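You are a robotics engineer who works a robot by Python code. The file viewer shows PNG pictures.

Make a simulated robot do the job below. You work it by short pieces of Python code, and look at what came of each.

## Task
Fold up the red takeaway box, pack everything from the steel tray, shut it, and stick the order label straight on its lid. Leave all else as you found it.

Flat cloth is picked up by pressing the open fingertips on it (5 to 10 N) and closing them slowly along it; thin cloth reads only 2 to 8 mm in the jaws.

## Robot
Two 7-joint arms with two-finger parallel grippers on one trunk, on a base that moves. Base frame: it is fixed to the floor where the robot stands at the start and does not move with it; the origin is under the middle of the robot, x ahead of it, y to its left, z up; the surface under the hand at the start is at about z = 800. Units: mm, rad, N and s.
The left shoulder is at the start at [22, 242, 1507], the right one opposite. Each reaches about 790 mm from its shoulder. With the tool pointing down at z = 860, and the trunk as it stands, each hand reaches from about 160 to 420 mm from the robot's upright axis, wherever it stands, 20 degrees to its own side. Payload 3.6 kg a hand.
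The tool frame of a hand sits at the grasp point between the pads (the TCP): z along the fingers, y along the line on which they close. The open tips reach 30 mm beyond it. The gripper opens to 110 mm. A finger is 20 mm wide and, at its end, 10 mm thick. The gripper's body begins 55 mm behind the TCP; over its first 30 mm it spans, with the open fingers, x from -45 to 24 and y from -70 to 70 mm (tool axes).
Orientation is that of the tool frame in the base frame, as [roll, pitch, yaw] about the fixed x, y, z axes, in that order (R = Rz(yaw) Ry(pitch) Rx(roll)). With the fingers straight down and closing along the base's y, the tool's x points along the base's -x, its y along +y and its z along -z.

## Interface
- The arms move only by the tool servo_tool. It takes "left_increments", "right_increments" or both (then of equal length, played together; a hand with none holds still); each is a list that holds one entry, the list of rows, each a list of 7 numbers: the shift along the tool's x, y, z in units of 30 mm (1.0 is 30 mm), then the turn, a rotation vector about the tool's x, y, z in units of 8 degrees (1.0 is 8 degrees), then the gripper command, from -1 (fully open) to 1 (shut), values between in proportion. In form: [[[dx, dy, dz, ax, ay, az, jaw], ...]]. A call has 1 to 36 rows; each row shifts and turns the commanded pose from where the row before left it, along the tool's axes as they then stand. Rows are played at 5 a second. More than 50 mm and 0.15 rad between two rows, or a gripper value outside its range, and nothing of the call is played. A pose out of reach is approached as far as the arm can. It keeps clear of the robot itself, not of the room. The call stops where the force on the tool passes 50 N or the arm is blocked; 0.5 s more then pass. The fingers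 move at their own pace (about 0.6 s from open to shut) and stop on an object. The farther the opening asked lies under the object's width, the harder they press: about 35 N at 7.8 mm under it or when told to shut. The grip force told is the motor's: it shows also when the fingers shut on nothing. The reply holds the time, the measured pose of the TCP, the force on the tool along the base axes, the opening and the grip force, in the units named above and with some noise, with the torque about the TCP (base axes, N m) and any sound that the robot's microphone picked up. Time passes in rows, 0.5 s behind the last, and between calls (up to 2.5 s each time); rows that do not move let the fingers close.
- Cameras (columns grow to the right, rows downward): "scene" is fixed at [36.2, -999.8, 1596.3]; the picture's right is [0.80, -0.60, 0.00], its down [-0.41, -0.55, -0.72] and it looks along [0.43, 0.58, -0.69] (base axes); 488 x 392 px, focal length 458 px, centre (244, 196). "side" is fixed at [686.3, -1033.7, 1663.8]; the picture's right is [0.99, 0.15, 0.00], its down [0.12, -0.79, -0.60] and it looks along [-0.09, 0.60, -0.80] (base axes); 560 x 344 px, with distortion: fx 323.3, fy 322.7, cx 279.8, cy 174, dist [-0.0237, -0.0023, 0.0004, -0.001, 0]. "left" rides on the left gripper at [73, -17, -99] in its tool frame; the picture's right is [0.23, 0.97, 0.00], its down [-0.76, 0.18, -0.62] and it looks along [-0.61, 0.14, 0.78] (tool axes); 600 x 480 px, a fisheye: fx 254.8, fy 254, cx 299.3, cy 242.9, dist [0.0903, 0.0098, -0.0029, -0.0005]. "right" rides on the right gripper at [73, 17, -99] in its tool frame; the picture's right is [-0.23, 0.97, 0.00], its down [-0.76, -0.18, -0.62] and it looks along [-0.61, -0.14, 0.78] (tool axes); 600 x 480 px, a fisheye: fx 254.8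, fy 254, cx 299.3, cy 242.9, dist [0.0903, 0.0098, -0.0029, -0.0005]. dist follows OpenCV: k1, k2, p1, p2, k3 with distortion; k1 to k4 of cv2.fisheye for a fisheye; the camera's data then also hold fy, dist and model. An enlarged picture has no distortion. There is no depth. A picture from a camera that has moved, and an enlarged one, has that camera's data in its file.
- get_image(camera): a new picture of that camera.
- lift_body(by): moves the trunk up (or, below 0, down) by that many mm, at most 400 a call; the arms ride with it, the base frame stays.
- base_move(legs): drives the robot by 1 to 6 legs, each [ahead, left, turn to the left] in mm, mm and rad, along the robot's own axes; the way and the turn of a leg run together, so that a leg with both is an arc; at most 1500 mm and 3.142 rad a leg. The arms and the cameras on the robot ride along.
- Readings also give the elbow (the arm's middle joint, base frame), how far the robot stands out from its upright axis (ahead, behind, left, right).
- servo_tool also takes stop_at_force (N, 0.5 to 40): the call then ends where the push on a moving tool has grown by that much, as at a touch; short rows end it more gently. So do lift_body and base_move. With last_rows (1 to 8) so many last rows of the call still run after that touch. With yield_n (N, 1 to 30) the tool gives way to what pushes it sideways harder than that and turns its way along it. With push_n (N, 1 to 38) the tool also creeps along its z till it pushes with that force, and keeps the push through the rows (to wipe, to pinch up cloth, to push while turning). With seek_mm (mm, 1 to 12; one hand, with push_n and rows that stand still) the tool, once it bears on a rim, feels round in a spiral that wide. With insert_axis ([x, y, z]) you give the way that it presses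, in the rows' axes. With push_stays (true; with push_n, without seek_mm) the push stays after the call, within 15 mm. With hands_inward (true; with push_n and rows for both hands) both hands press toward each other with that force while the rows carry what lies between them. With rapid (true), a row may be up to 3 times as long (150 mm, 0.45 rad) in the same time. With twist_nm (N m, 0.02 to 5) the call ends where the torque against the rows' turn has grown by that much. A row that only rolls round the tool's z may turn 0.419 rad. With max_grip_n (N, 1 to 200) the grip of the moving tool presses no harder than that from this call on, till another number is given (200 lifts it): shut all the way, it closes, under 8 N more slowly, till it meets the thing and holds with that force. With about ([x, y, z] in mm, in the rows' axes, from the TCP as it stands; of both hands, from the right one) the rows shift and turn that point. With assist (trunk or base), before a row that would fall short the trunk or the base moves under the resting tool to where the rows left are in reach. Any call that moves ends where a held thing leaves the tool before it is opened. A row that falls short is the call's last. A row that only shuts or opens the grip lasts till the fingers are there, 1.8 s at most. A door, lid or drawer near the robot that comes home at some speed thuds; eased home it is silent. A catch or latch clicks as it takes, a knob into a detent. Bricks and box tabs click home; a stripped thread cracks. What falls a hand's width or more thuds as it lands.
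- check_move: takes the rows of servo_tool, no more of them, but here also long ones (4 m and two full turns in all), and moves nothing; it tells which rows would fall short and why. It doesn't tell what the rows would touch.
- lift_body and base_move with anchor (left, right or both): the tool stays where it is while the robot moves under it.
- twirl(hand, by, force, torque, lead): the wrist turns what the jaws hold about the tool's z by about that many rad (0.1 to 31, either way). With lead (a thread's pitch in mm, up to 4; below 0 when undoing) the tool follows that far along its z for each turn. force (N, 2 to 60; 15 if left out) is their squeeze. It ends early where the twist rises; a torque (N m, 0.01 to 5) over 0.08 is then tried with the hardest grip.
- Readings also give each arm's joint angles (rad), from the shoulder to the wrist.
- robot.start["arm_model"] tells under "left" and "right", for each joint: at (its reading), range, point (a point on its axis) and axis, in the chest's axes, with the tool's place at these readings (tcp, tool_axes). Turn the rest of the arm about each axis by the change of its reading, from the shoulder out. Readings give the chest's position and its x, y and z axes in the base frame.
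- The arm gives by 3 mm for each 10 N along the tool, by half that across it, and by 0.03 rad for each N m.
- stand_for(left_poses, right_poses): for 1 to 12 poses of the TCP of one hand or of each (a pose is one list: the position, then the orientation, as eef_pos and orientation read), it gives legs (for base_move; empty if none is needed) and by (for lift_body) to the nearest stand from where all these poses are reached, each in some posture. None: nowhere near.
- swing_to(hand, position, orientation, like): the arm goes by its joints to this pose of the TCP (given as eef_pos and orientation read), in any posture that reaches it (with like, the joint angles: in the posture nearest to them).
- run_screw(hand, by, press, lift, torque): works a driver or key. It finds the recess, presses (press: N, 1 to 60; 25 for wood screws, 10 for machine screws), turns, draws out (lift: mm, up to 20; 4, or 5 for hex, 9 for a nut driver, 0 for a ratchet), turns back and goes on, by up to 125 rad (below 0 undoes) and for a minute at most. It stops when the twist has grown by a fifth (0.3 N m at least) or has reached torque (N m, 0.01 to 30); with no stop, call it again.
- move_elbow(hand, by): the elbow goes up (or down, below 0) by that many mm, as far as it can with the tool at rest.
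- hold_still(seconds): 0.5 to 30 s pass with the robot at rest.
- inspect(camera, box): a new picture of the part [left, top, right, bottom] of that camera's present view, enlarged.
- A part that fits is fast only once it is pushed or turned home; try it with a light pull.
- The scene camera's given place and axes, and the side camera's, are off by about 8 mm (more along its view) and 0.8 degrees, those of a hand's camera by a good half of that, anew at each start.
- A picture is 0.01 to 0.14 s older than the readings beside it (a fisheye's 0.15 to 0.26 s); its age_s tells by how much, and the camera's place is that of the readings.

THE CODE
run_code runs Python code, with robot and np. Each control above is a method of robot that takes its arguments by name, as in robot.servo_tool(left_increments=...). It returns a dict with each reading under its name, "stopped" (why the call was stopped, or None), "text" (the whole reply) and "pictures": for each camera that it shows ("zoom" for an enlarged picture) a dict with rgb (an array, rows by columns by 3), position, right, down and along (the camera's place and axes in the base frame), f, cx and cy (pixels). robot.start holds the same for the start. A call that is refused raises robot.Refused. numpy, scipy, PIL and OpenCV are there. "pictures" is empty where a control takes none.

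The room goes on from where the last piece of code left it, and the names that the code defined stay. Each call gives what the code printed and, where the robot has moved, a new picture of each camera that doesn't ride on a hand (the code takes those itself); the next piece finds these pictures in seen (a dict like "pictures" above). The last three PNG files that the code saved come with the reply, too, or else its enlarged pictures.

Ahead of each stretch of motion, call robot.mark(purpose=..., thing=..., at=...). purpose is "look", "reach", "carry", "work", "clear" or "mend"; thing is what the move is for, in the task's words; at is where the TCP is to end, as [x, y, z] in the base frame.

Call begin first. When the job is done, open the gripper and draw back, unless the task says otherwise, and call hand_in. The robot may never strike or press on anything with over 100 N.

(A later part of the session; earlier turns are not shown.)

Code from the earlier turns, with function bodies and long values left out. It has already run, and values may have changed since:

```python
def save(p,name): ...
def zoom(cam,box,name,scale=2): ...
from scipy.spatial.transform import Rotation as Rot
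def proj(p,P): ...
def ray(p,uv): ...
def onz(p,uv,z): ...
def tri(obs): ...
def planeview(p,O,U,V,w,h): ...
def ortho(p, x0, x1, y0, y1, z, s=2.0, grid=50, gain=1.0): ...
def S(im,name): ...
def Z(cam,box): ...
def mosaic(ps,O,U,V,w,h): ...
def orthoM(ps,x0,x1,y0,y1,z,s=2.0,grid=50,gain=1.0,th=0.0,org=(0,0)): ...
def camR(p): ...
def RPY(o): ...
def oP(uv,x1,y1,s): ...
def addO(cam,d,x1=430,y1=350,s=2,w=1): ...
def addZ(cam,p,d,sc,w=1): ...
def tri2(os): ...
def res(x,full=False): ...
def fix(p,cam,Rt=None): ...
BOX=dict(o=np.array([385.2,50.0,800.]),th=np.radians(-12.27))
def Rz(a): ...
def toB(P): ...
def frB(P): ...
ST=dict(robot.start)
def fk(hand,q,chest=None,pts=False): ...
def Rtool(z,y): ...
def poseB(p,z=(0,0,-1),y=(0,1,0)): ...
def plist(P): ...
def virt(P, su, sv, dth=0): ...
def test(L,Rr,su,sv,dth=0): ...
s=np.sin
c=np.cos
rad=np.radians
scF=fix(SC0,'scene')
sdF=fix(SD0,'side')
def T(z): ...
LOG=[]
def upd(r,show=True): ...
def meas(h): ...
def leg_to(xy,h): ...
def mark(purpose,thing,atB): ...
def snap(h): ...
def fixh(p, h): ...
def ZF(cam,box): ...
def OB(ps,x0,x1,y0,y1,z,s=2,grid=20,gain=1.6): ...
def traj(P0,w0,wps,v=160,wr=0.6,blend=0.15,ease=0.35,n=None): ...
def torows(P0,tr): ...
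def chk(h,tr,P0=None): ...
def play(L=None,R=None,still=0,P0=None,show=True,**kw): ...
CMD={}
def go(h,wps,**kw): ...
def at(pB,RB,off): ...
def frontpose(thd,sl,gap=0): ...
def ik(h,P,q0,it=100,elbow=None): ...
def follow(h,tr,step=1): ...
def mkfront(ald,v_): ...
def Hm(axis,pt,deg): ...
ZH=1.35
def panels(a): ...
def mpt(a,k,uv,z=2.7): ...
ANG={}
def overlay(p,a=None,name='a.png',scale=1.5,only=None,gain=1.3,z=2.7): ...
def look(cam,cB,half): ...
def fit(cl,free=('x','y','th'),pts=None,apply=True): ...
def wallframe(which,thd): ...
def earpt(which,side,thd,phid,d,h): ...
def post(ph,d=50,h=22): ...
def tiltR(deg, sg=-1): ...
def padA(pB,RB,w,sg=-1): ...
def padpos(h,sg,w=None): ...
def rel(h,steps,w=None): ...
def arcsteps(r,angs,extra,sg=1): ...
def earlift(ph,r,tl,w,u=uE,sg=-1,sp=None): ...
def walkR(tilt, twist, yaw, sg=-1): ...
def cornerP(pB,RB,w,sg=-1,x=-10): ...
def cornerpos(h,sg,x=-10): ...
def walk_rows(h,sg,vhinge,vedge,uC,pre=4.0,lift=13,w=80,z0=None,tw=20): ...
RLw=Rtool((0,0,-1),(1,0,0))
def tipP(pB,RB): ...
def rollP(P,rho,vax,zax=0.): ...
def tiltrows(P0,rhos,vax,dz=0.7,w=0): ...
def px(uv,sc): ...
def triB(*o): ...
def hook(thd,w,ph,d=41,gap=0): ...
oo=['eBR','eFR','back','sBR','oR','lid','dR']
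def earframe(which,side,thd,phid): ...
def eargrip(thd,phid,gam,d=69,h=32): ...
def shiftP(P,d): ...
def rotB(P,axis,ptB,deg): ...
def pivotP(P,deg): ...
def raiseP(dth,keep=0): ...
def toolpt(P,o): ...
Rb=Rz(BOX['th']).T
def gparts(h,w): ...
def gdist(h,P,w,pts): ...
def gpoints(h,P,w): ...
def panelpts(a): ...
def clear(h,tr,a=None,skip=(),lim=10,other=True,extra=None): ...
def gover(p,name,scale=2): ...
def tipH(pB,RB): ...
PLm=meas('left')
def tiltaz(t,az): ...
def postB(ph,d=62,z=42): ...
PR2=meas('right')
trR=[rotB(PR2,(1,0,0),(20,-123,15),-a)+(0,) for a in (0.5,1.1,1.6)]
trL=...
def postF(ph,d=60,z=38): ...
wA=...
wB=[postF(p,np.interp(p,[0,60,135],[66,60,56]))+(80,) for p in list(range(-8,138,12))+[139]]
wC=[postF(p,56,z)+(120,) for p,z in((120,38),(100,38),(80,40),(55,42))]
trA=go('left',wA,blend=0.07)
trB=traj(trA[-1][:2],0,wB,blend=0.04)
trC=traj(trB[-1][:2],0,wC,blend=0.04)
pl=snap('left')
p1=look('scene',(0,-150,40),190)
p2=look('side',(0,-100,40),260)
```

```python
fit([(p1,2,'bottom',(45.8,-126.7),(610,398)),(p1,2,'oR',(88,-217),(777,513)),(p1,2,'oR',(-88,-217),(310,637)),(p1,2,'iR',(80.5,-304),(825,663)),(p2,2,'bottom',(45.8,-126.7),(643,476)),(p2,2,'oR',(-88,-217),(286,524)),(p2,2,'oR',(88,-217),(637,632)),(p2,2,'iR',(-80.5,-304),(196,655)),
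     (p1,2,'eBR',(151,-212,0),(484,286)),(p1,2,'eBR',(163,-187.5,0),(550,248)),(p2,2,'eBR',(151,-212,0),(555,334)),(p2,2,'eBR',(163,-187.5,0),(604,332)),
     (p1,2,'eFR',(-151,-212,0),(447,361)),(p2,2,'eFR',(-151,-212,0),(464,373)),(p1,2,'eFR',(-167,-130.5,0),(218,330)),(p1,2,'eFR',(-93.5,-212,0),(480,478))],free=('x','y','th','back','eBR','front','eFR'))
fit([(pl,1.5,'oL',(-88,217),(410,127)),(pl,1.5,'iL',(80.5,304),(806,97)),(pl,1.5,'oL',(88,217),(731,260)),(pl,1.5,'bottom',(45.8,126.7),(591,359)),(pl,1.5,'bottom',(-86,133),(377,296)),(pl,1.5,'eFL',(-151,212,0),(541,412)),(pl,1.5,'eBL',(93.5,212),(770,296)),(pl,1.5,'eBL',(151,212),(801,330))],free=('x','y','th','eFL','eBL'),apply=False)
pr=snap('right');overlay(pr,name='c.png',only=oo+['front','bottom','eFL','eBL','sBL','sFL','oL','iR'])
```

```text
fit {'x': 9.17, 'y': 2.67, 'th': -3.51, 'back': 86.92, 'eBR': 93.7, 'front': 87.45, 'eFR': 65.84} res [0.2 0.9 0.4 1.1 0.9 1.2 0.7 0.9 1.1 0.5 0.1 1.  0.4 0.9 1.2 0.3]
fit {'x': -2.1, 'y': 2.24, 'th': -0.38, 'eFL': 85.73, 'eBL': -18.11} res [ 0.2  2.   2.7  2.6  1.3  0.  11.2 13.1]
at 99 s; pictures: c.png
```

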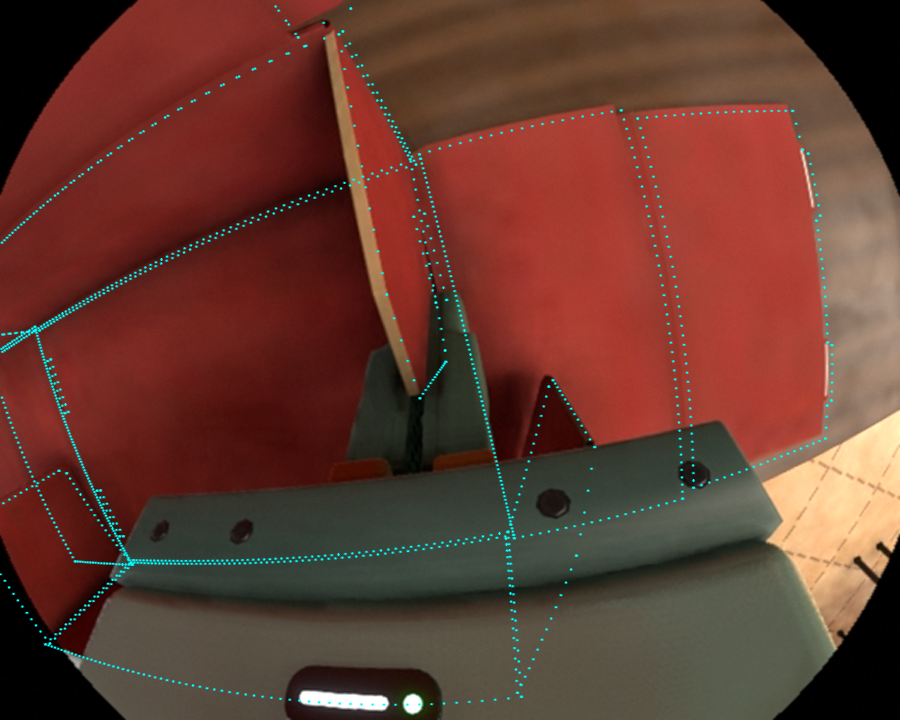

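```python
DU=np.zeros(3);ANG.update(eFL=83,eBL=0)
def postB(ph,d=62,z=42):
    t_=np.interp(ph,[-20,20,135],[50,48,28]);az=np.interp(ph,[-20,20,135],[8,14,78])
    return (tipH((88-d*s(rad(ph)),130.5+d*c(rad(ph)),z),tiltaz(t_,az)),0)
wD=[(tipH((-10,205,48),tiltaz(15,3)),0),(tipH((60,242,45),tiltaz(38,6)),0),(tipH((116,236,42),tiltaz(50,8)),0),postB(-25,66)+(100,)]
wE=[postB(p,np.interp(p,[0,60,135],[60,60,56]))+(70,) for p in range(-8,66,12)]
trD=go('left',wD,blend=0.08);trE=traj(trD[-1][:2],0,wE,blend=0.04)
clear('left',trD);clear('left',trE,skip=['eBL'],lim=15)
t=chk('left',trD+trE)
if 'every row' in t:
    mark('work','fold in the back left ear of the red takeaway box',toB(trE[-1][0]))
    play(L=trD+trE,still=1)
    ANG['eBL']=72
    p1=look('scene',(0,-150,40),190);overlay(p1,name='a.png',scale=2,only=oo+['front','iR'])
    pl=snap('left');overlay(pl,name='c.png',only=oo+['front','bottom','eFL','eBL','sBL','sFL','oL','iL'])
```

```text
left clearances: {'eBL': (7.8, 'fin-', 12)}
left clearances: {}
left 22 rows: every row is in reach
t 103.7 stopped: None
  > left joints allow a turn about the tool's z of: [5.061, -2.094]
  left B [ 22.9 172.   65.7] z [ 0.405 -0.508 -0.76 ] y [0.785 0.619 0.005] F [ 0.5 -0.3 -0.1] w 0.0 g 26.9
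  right B [   7.8 -124.2   42.3] z [ 0.447 -0.028 -0.894] y [-0.048 -0.999  0.008] F [-0.5 -1.5 13.1] w 2.1 g 34.9
   left err [0.7 0.1 0.8]
at 104 s; pictures: scene, side, a.png, c.png
```

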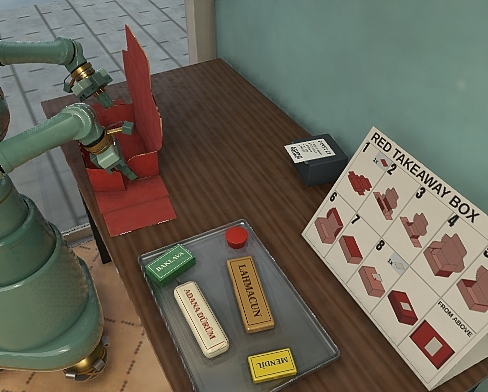

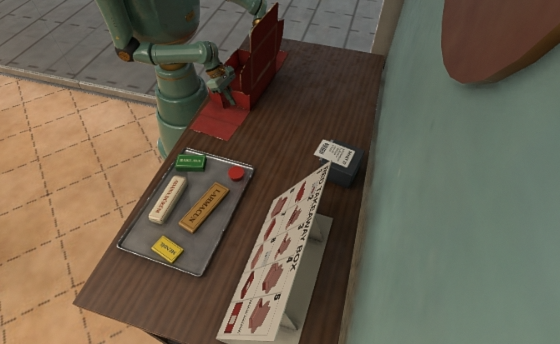

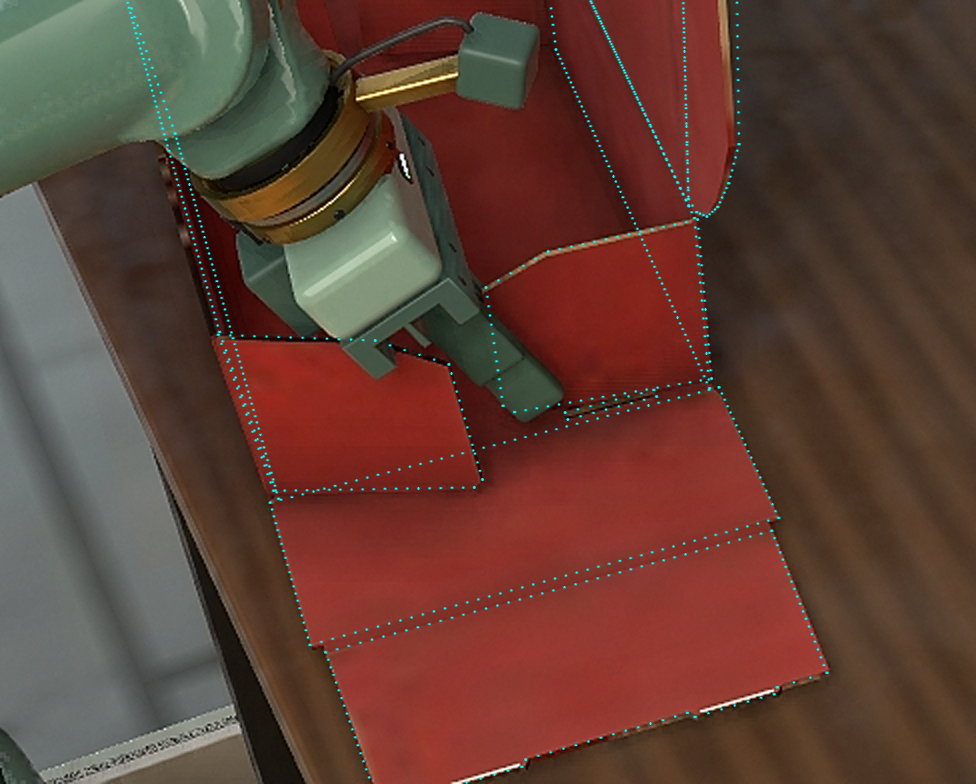

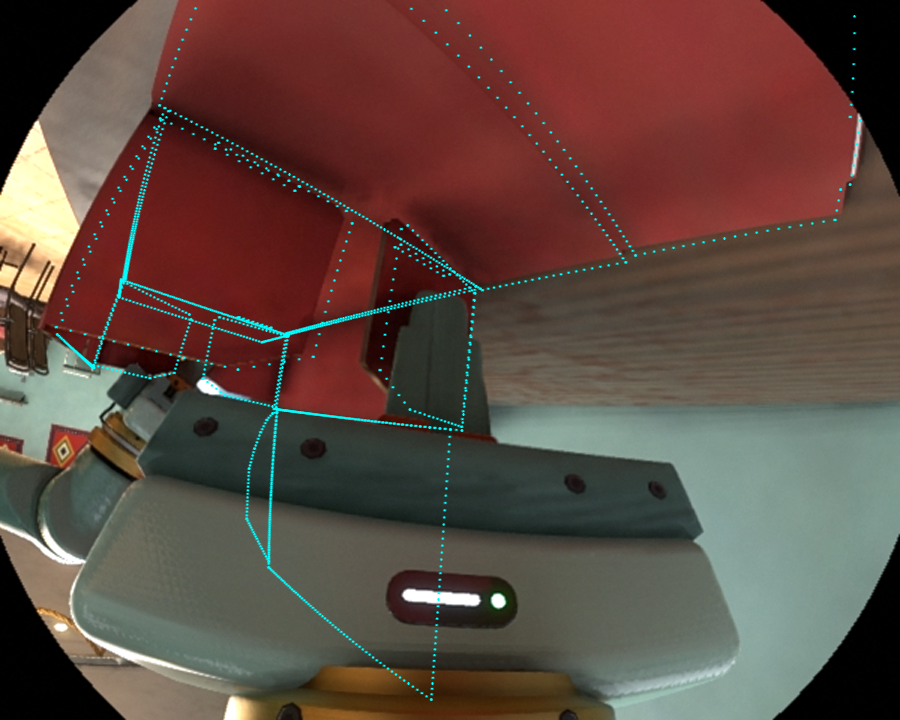

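```python
wE=[postB(p,np.interp(p,[0,60,135],[60,58,54]))+(80,) for p in list(range(76,138,12))+[140]]
wF=[postB(p,55)+(120,) for p in (120,100,80,58)]
uS=25
def backB(v,z,t,w,sg=1,u=None,fw=0):
    Rr=Rot.from_euler('y',-rad(fw)).as_matrix()@tiltR(t,sg)
    return (at((uS if u is None else u,sg*v,z),Rr,(0,-sg*(w/2+10),30)),w)
wG=[(tipH((35,230,50),tiltaz(38,40)),0,170),backB(326,36,35,0)+(170,),backB(326,16,35,0)+(100,)]
Rr=tiltaz(38,40)
trE=go('left',wE,blend=0.04);trF=traj(trE[-1][:2],0,wF+wG,blend=0.06,wr=0.7)
clear('left',trE+trF,skip=['eBL'],lim=12)
def ph2(thd,r,t,w,sg=1,fw=0):
    th=rad(thd); return backB(133+r*c(th)+1.35*s(th),ZH+r*s(th)-1.35*c(th),t,w,sg,fw=fw)
def innerpt(psi,r2):
    p=rad(psi); return (133-6*s(p/2)-r2*s(p)+1.35*c(p),85.35+6*c(p/2)+r2*c(p)+1.35*s(p))
def ph3(psi,r2,t,w,sg=1,fw=0): return backB(*innerpt(psi,r2),t,w,sg,fw=fw)
roll2=[ph2(a,152,np.interp(a,[50,90],[35,12]),0) for a in range(10,91,8)]
roll3=[ph3(a,62,np.interp(a,[0,40],[12,0]),np.interp(a,[0,70],[0,72])) for a in range(10,91,10)]
t2=traj(trF[-1][:2],0,[backB(286,14,35,0)]+roll2+roll3,v=90,blend=0.04)
chk('left',trE+trF);chk('left',trF[-1:]+t2)
print(len(trE),len(trF),len(t2))
```

```text
left clearances: {'eFL': (2.9, 'fin-', 3.5), 'table': (4.5, '', 28)}
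left 28 rows: every row is in reach
left 23 rows: every row is in reach
9 19 22
at 104 s; pictures: scene, side
```

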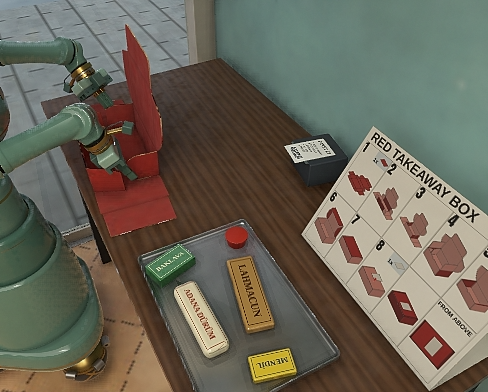

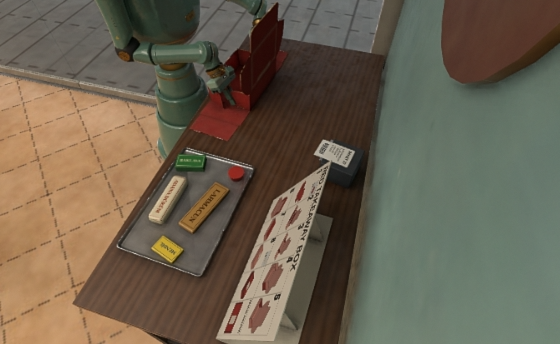

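```python
mark('work','fold in the back left ear of the red takeaway box',toB(trE[-1][0]))
play(L=trE+[trE[-1]]+trF[:7],show=False)
mark('reach','left side wall of the red takeaway box',toB(trF[-1][0]))
play(L=trF[7:],P0={'left':CMD['left']})
ANG['eBL']=78
PR3=meas('right')
trR=[rollP(PR3,a,-133)+(0,) for a in (0.7,2,3.6,5,5.8,6)]
mark('work','tilt the red takeaway box to free its left side flap',toB(trR[-1][0]))
play(R=trR,still=2);print(Rb@np.array(ST['right_wrist_torque']))
p1=look('scene',(0,0,40),260);overlay(p1,name='a.png',scale=2,only=oo+['front','iR','iL'])
pl=snap('left');overlay(pl,name='c.png',only=['front','bottom','eFL','eBL','oL','iL'])
```

```text
t 109.6 stopped: stopped in row 7 (left hand): the arm was blocked; the commanded pose is now the measured one
  > left joints allow a turn about the tool's z of: [2.967, -2.967]
  > the left forearm leant on something, up to 48 N
  > hardest press of base, trunk or arm so far: 45 N
  > stops so far: 1
  > stopped in row 7 (left hand): the arm was blocked; the commanded pose is now the measured one
  left B [ 22.3 277.2  66.8] z [ 0.245 -0.485 -0.84 ] y [ 0.562  0.777 -0.284] F [-0.3  0.5  0.3] w 0.0 g 27.3
  right B [   7.7 -125.7   43.9] z [ 0.442 -0.02  -0.897] y [-0.038 -0.999  0.003] F [ 0.3 -1.7  2.8] w 2.1 g 34.8
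   left err [ -2.7 -74.2  32. ]
t 111.6 stopped: None
  > left_mean force: [0.07, -0.2, -0.16]
  > right_mean force: [0.5, -0.32, 2.88]
  > right joints allow a turn about the tool's z of: [0.0, -3.491]
  > the left forearm leant on something, up to 29 N
  > hardest press of base, trunk or arm so far: 45 N
  > stops so far: 1
  left B [ 22.8 276.6  67.4] z [ 0.246 -0.486 -0.839] y [ 0.561  0.777 -0.286] F [-0.6  0.4  0.2] w 0.0 g 27.0
  right B [   6.9 -132.3   44.4] z [ 0.443  0.061 -0.894] y [-0.041 -0.995 -0.088] F [0.7 0.5 2.8] w 2.1 g 35.3
   right err [-0.8 -2.  -0. ]
[-0.293  0.198  0.06 ]
at 112 s; hardest press of base, trunk or arm so far: 45 N; pictures: scene, side, a.png, c.png
```

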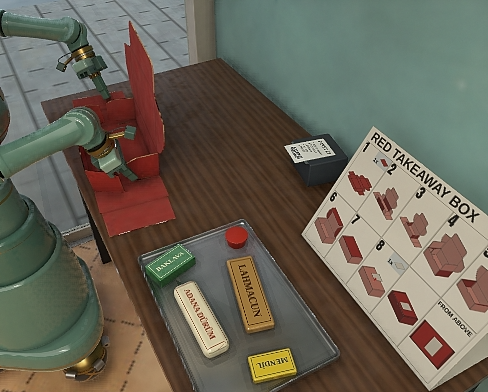

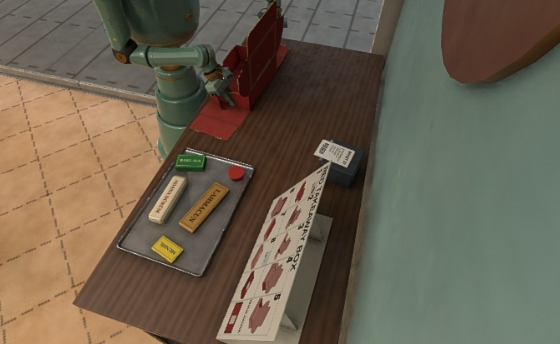

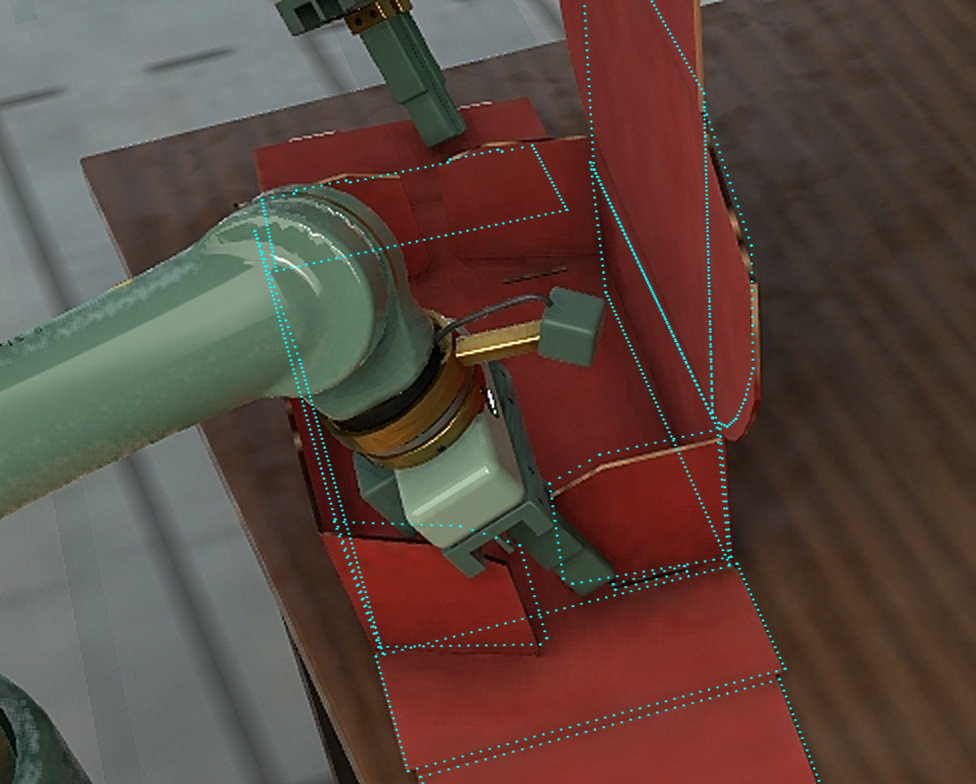

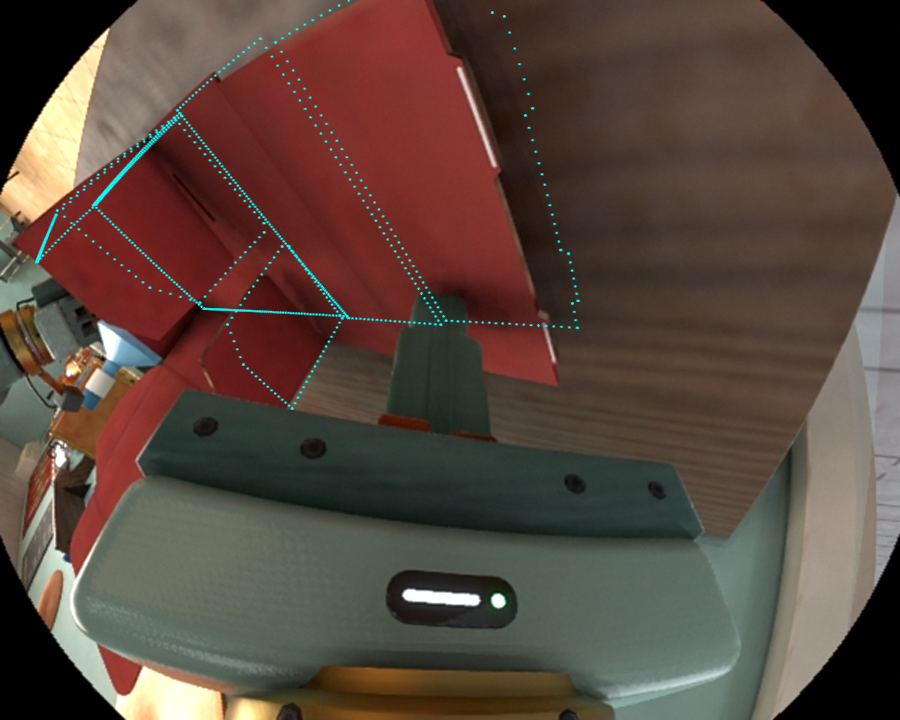

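```python
print(LOG[-2]);print(ST['left_joint angles'],toB(ST['left_elbow']),ST['left_elbow'])
p,Rm,Pt,A=fk('left',ST['left_joint angles'],pts=True);print(toB(Pt).round(0));print(Pt.round(0))
zoom('scene',[0,0,240,190],'a.png',2);zoom('side',[100,0,400,185],'b.png',2)
print('rail',onz(scF,(70,240),0),onz(scF,(95,231),0),onz(sdF,(50,77),0),onz(sdF,(120,95),0))
pl=snap('left');pr=snap('right');S(np.hstack([pl['rgb'],pr['rgb']]).astype(np.uint8),'c.png')
```

```text
time: 109.6
left_eef_pos: [480.5, 313.5, 866.8]
left_orientation: [-2.815, 0.481, 2.419]
left_ft_force: [-0.2, 0.6, 0.3]
left_wrist_torque: [0.0, -0.01, -0.02]
left_grip_width: 0.0
left_finger_force: 27.3
left_joint angles: [0.22, 0.721, -0.529, 1.665, 1.452, -1.206, 0.061]
left_elbow: [225.8, 577.1, 1081.7]
right_eef_pos: [365.9, -73.0, 843.9]
right_orientation: [3.138, -0.458, -0.288]
right_ft_force: [-0.1, -1.7, 2.8]
right_wrist_torque: [0.02, 0.47, 0.06]
right_grip_width: 2.1
right_finger_force: 34.8
right_joint angles: [-0.119, -0.019, -0.244, 1.868, 2.496, 1.508, -0.12]
right_elbow: [-3.0, -52.3, 1006.3]
left joints allow a turn about the tool's z of: [2.967, -2.967]
the left forearm leant on something, up to 48 N
trunk travel left (down, up): [-431.0, 332.0]
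robot x, y, heading: [28.8, 173.5, -0.212]
stands out: [449.0, 291.0, 511.0, 301.0]
chest position: [49.0, 165.7, 1317.1]
chest axes: [[0.9762, -0.2098, -0.0551], [0.2103, 0.9776, 0.0038], [0.0531, -0.0153, 0.9985]]
hardest press of base, trunk or arm so far: 45 N
stops so far: 1
stopped in row 7 (left hand): the arm was blocked; the commanded pose is now the measured one
[0.218, 0.719, -0.529, 1.667, 1.454, -1.206, 0.061] [-290.021  468.961  281.7  ] [225.8, 577.1, 1081.7]
[[-346.  201.  517.]
 [-349.  269.  517.]
 [-340.  332.  448.]
 [-292.  467.  280.]
 [-203.  448.  247.]
 [ -26.  369.  224.]
 [ -12.  342.  178.]]
[[ 105.  332. 1317.]
 [ 119.  398. 1317.]
 [ 143.  456. 1248.]
 [ 223.  576. 1080.]
 [ 305.  535. 1047.]
 [ 457.  414. 1024.]
 [ 463.  385.  978.]]
rail [278.166 645.05    0.   ] [395.222 628.121   0.   ] [-1531.182   941.003     0.   ] [-839.819  804.344    0.   ]
at 112 s; hardest press of base, trunk or arm so far: 45 N; pictures: a.png, b.png, c.png
```

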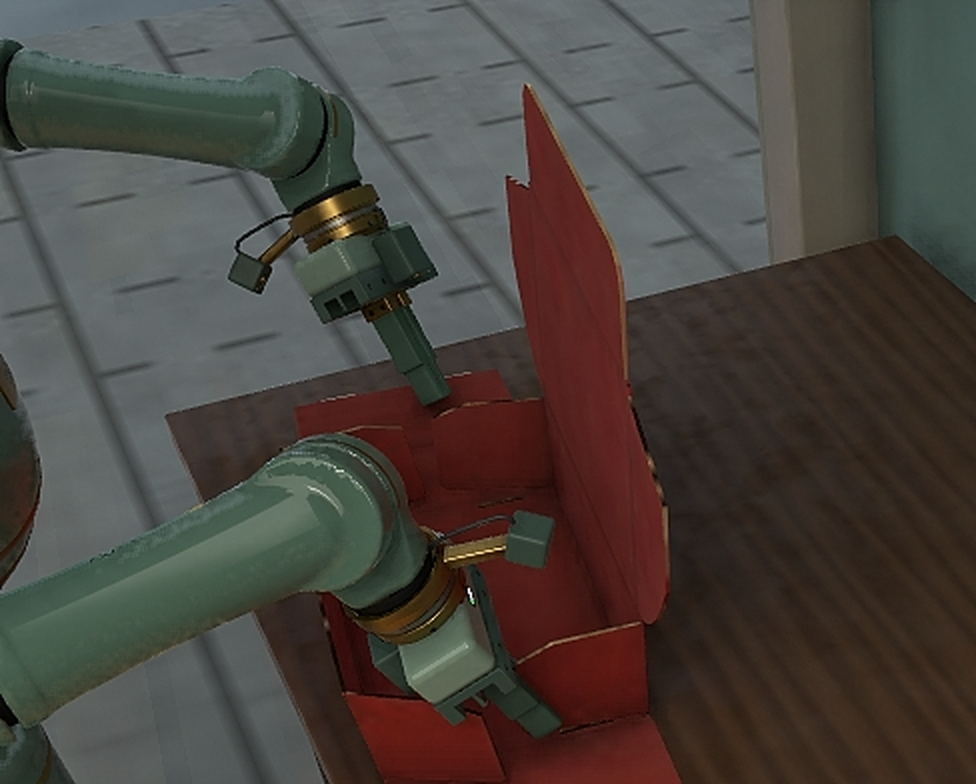

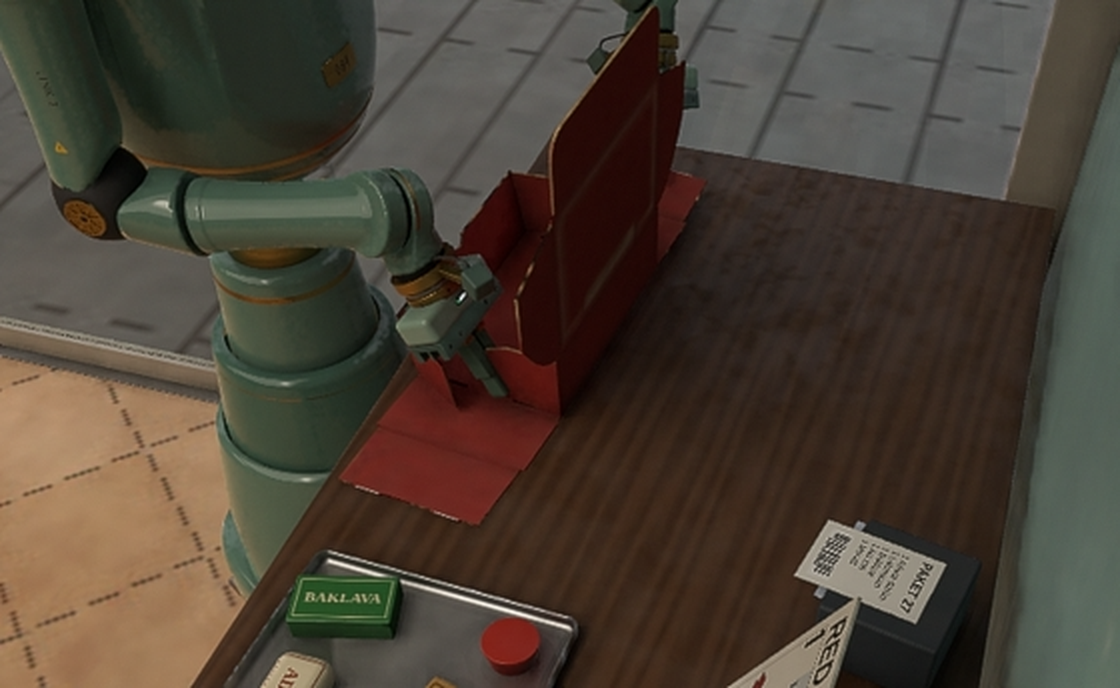

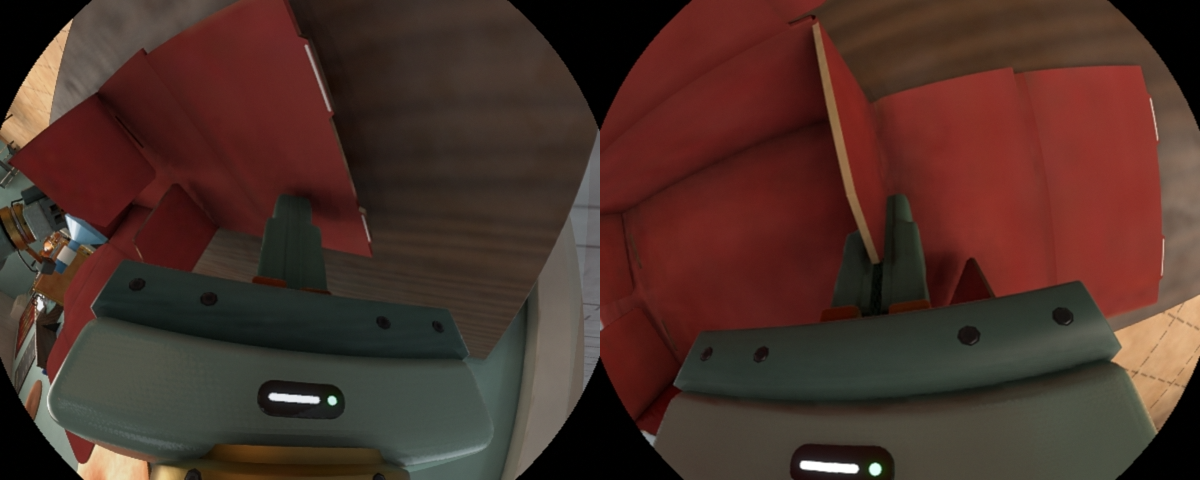

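```python
import inspect as _i
ps=robot.get_image(camera='scene')['pictures']['scene']
pd=robot.get_image(camera='side')['pictures']['side']
pl=robot.get_image(camera='left')['pictures']['left']
from PIL import Image
Image.fromarray(ps['rgb']).resize((976,784),Image.LANCZOS).save('a.png')
Image.fromarray(pd['rgb']).resize((1120,688),Image.LANCZOS).save('b.png')
Image.fromarray(pl['rgb']).resize((1200,960),Image.LANCZOS).save('c.png')
q=ST['left_joint angles']
r=fk('left',q,pts=True)
print(r)
```

```text
(array([478.98 , 312.843, 865.221]), array([[-0.666,  0.737,  0.116],
       [ 0.585,  0.612, -0.533],
       [-0.464, -0.287, -0.838]]), array([[ 104.879,  331.815, 1316.61 ],
       [ 119.174,  398.291, 1316.841],
       [ 143.41 ,  456.421, 1247.559],
       [ 223.323,  575.564, 1080.387],
       [ 304.66 ,  535.078, 1047.479],
       [ 456.978,  414.083, 1024.492],
       [ 463.356,  384.776,  978.389]]), array([[-0.21 , -0.978, -0.003],
       [ 0.965, -0.208,  0.162],
       [-0.258, -0.621,  0.74 ],
       [-0.533, -0.548, -0.645],
       [-0.777,  0.618,  0.117],
       [-0.73 , -0.231,  0.643],
       [-0.116,  0.533,  0.838]]))
at 112 s; hardest press of base, trunk or arm so far: 45 N; pictures: a.png, b.png, c.png
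```

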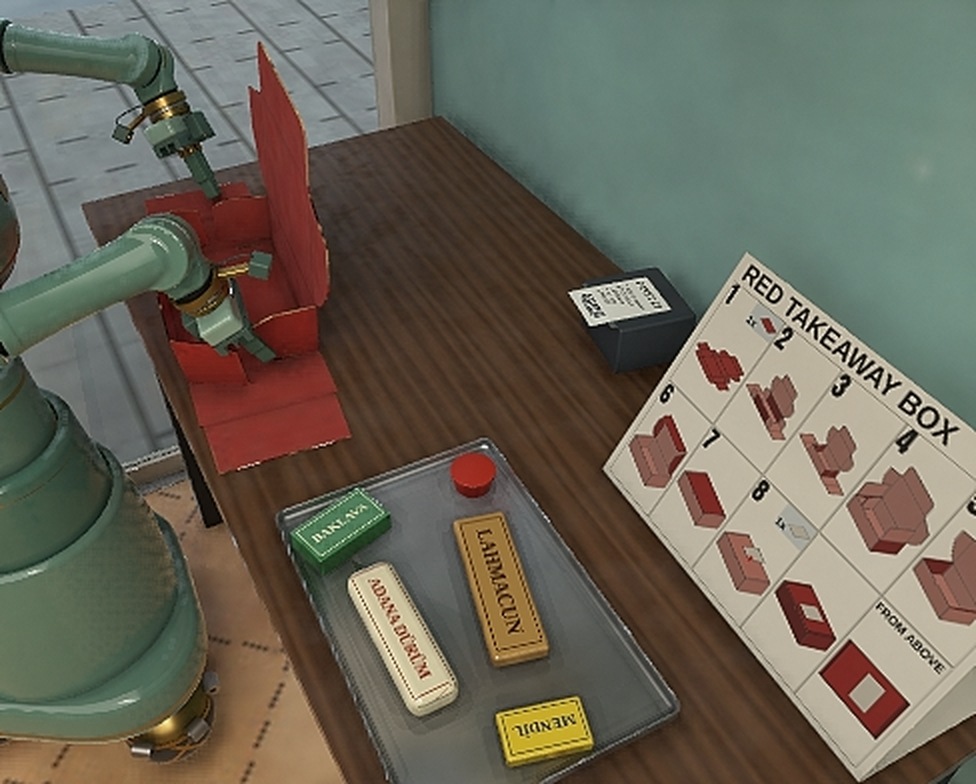

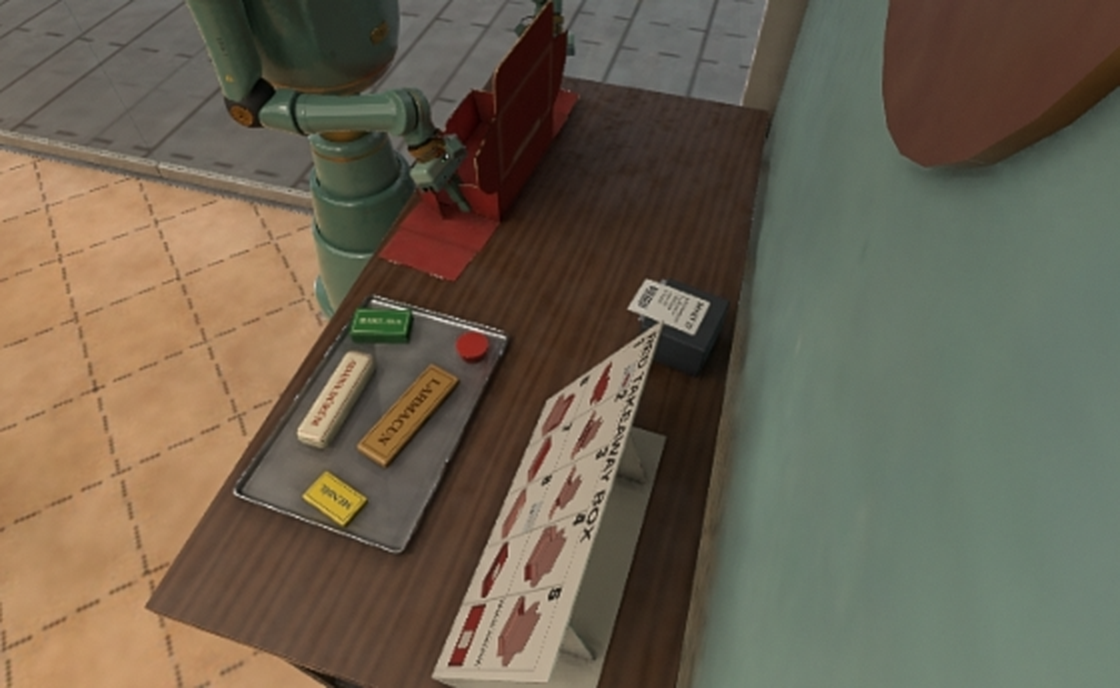

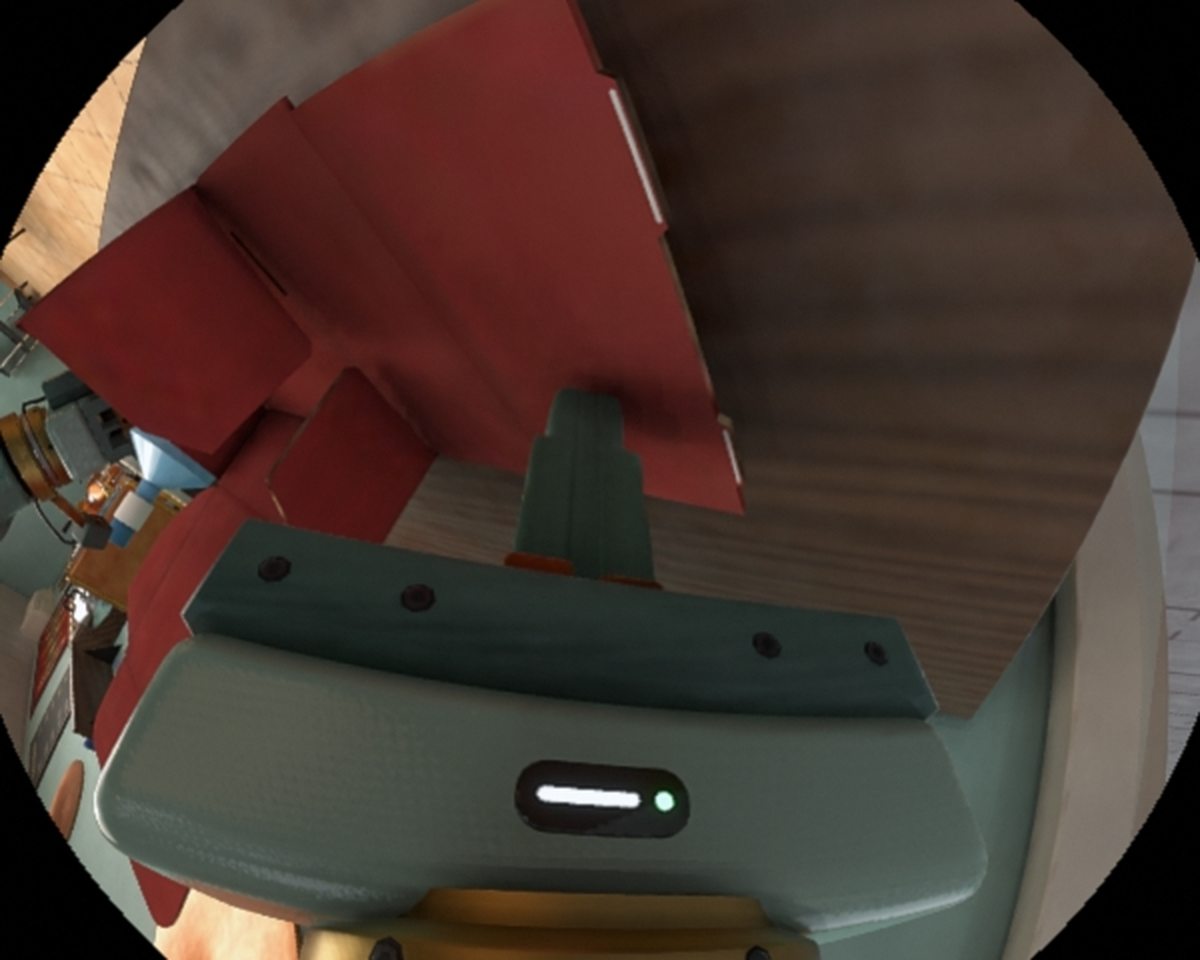

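```python
mark('mend','left forearm off what it leans on',toB(meas('left')[0]))
r=upd(robot.move_elbow(hand='left',by=-70))
print(r['text'])
print('elbow B',toB(np.array(r['left_elbow'])))
```

```text
t 113.0 stopped: None
  > the left forearm leant on something, up to 27 N
  > hardest press of base, trunk or arm so far: 45 N
  > stops so far: 1
  left B [ 23.3 281.1  64.1] z [ 0.245 -0.488 -0.838] y [ 0.56   0.776 -0.288] F [ 0.8 -0.1 -0.1] w 0.0 g 27.7
  right B [   6.  -128.4   42.7] z [ 0.445  0.061 -0.893] y [-0.04  -0.995 -0.088] F [ 0.8 -0.5  2.3] w 2.1 g 34.9
time: 113.0
left_eef_pos: [482.4, 317.1, 864.1]
left_orientation: [-2.81, 0.482, 2.423]
left_ft_force: [0.7, -0.3, -0.1]
left_wrist_torque: [-0.05, -0.02, 0.02]
left_grip_width: 0.0
left_finger_force: 27.7
left_joint angles: [0.086, 0.236, 0.042, 1.665, 1.312, -1.765, -0.056]
left_elbow: [175.4, 467.7, 1015.1]
right_eef_pos: [363.6, -75.2, 842.7]
right_orientation: [-3.043, -0.456, -0.336]
right_ft_force: [0.6, -0.7, 2.3]
right_wrist_torque: [-0.16, 0.22, 0.07]
right_grip_width: 2.1
right_finger_force: 34.9
right_joint angles: [-0.134, 0.003, -0.195, 1.887, 2.642, 1.466, -0.131]
right_elbow: [-9.3, -60.1, 1004.6]
the left forearm leant on something, up to 27 N
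trunk travel left (down, up): [-431.0, 332.0]
robot x, y, heading: [28.8, 173.4, -0.212]
stands out: [450.0, 291.0, 388.0, 295.0]
chest position: [52.6, 170.7, 1317.6]
chest axes: [[0.9761, -0.2099, -0.056], [0.2102, 0.9777, -0.0003], [0.0548, -0.0115, 0.9984]]
hardest press of base, trunk or arm so far: 45 N
stops so far: 1
elbow B [-311.566  350.452  215.1  ]
at 113 s; hardest press of base, trunk or arm so far: 45 N; pictures: scene, side
```

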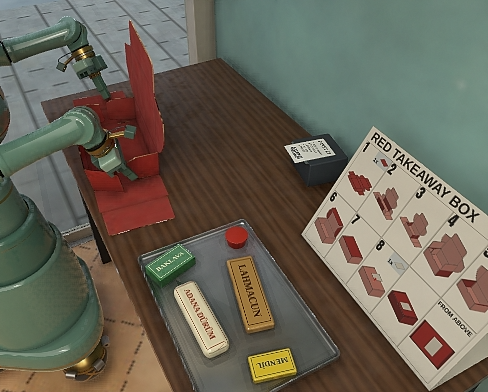

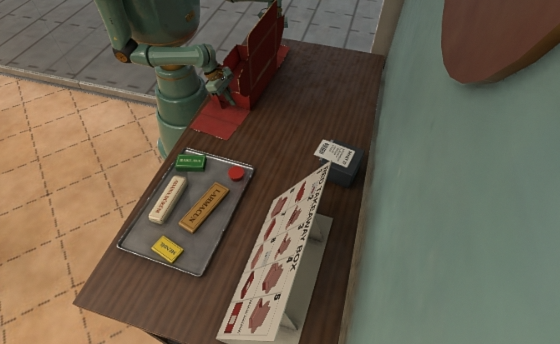

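```python
pr=snap('right'); pl=snap('left')
S(Image.fromarray(pr['rgb']).resize((1200,960),Image.LANCZOS),'a.png') if False else Image.fromarray(pr['rgb']).resize((1200,960),Image.LANCZOS).save('a.png')
Image.fromarray(pl['rgb']).resize((1200,960),Image.LANCZOS).save('b.png')
z=robot.inspect(camera='scene',box=[50,60,210,250])['pictures']['zoom']
Image.fromarray(z['rgb']).save('c.png'); print(z['rgb'].shape)
print(PR3, toB(PR3[0]))
```

```text
(392, 488, 3)
(array([365.9, -73. , 843.9]), array([[ 0.86 , -0.286,  0.423],
       [-0.255, -0.958, -0.129],
       [ 0.442,  0.003, -0.897]])) [   7.676 -125.711   43.9  ]
at 113 s; hardest press of base, trunk or arm so far: 45 N; pictures: a.png, b.png, c.png
```

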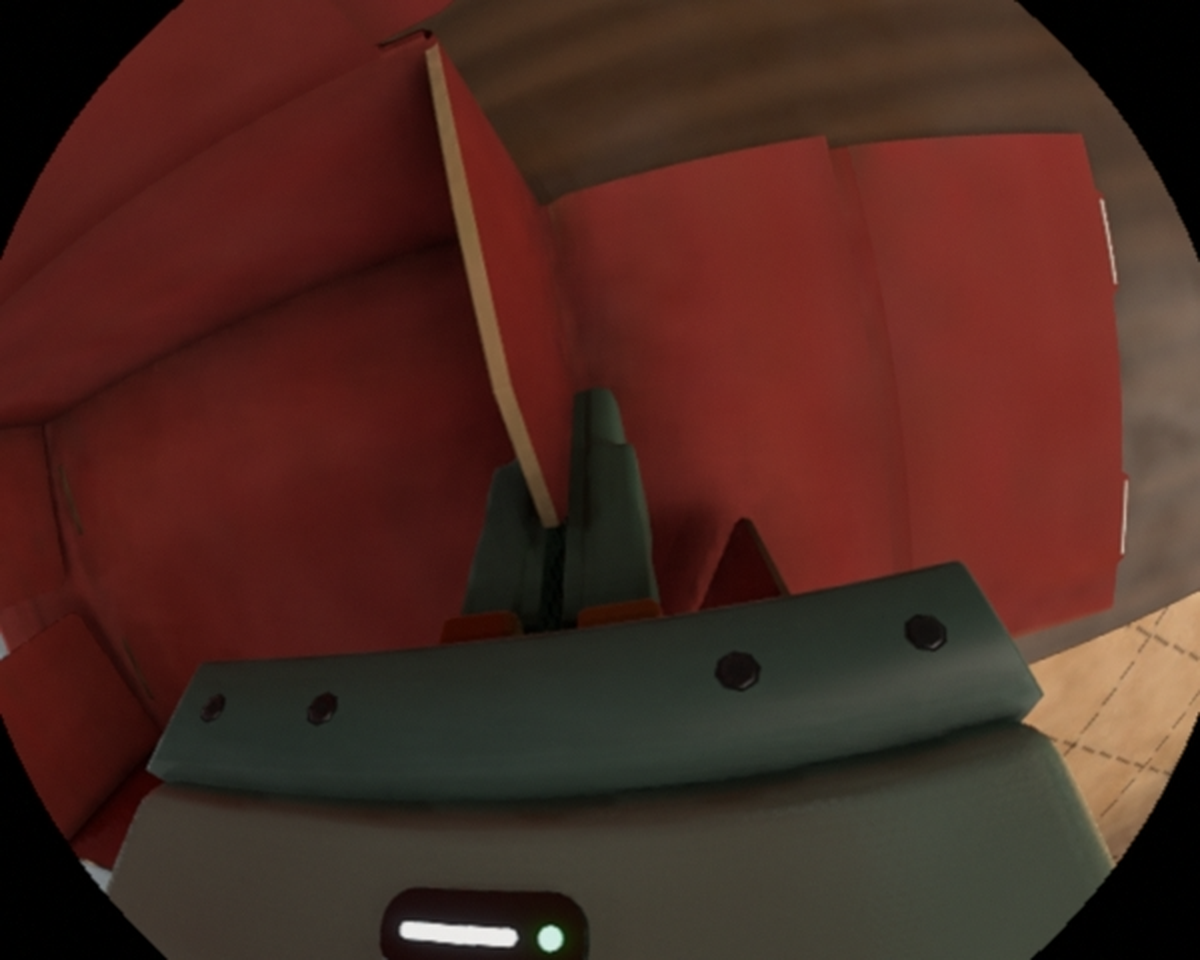

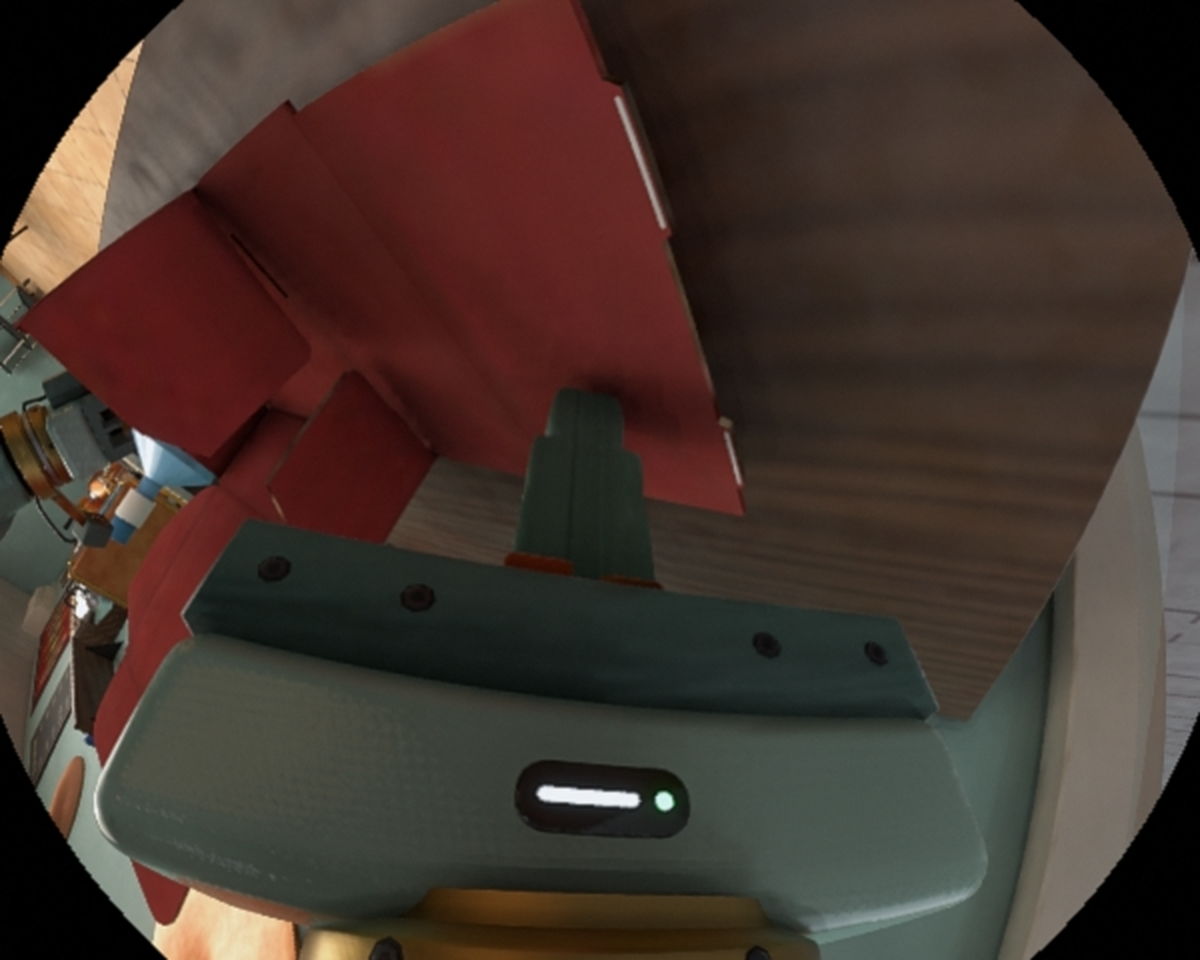

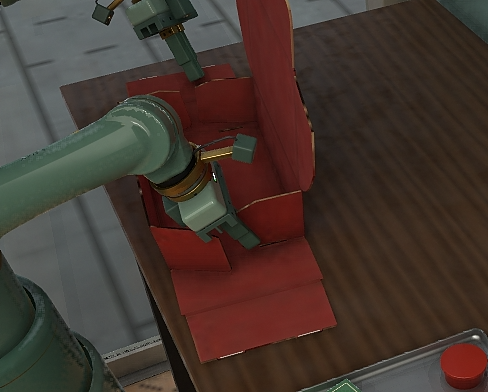

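```python
_panels0=panels
def panels(a):
    T,P=_panels0(a)
    rho=a.get('rho',0.)
    if rho:
        vax=-133 if rho>0 else 133
        M=Hm((1,0,0),(0,vax,0),rho)
        T={k:M@v for k,v in T.items()}
    return T,P
ANG['rho']=5.; ANG['oR']=5.; ANG['oL']=0.
cl=[(pr,2,'oR',(88,-217),(826,136)),(pr,2,'iR',(80.5,-304),(1081,134)),(pr,2,'iR',(-80.5,-304),(1114,605)),
    (pr,2,'eBR',(163,-187.5,1.35),(502,392)),(pr,2,'eBR',(167,-130.5,1.35),(432,45)),
    (pl,2,'oL',(-88,217),(289,101)),(pl,2,'iL',(80.5,304),(745,514)),(pl,2,'oL',(-88,133),(197,188)),(pl,2,'oL',(88,133),(436,455)),
    (pl,2,'iL',(-29,304),(668,236)),(pl,2,'eFL',(-167,130.5,0),(20,327))]
fit(cl,free=('x','y','th','rho','oR','oL','back','eBR','front'))
a=overlay(pr,name='a.png',scale=2); b=overlay(pl,name='b.png',scale=2)
T,P=panels(ANG)
print('left edge',(T['iL']@[25,304,0,1])[:3],'left tip',toB(meas('left')[0]+30*meas('left')[1][:,2]))
print('R',toB(meas('right')[0]),np.degrees(BOX['th']))
```

```text
fit {'x': 1.2, 'y': 4.34, 'th': -0.25, 'rho': 4.9, 'oR': 4.61, 'oL': -2.53, 'back': 86.62, 'eBR': 92.53, 'front': 83.41} res [0.6 0.6 0.6 0.3 0.8 1.8 1.2 0.6 5.1 2.  0.8]
left edge [ 25.    302.82   29.821] left tip [ 28.266 262.261  38.966]
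R [   5.384 -132.735   42.7  ] -14.68501830940122
at 113 s; hardest press of base, trunk or arm so far: 45 N; pictures: a.png, b.png
```

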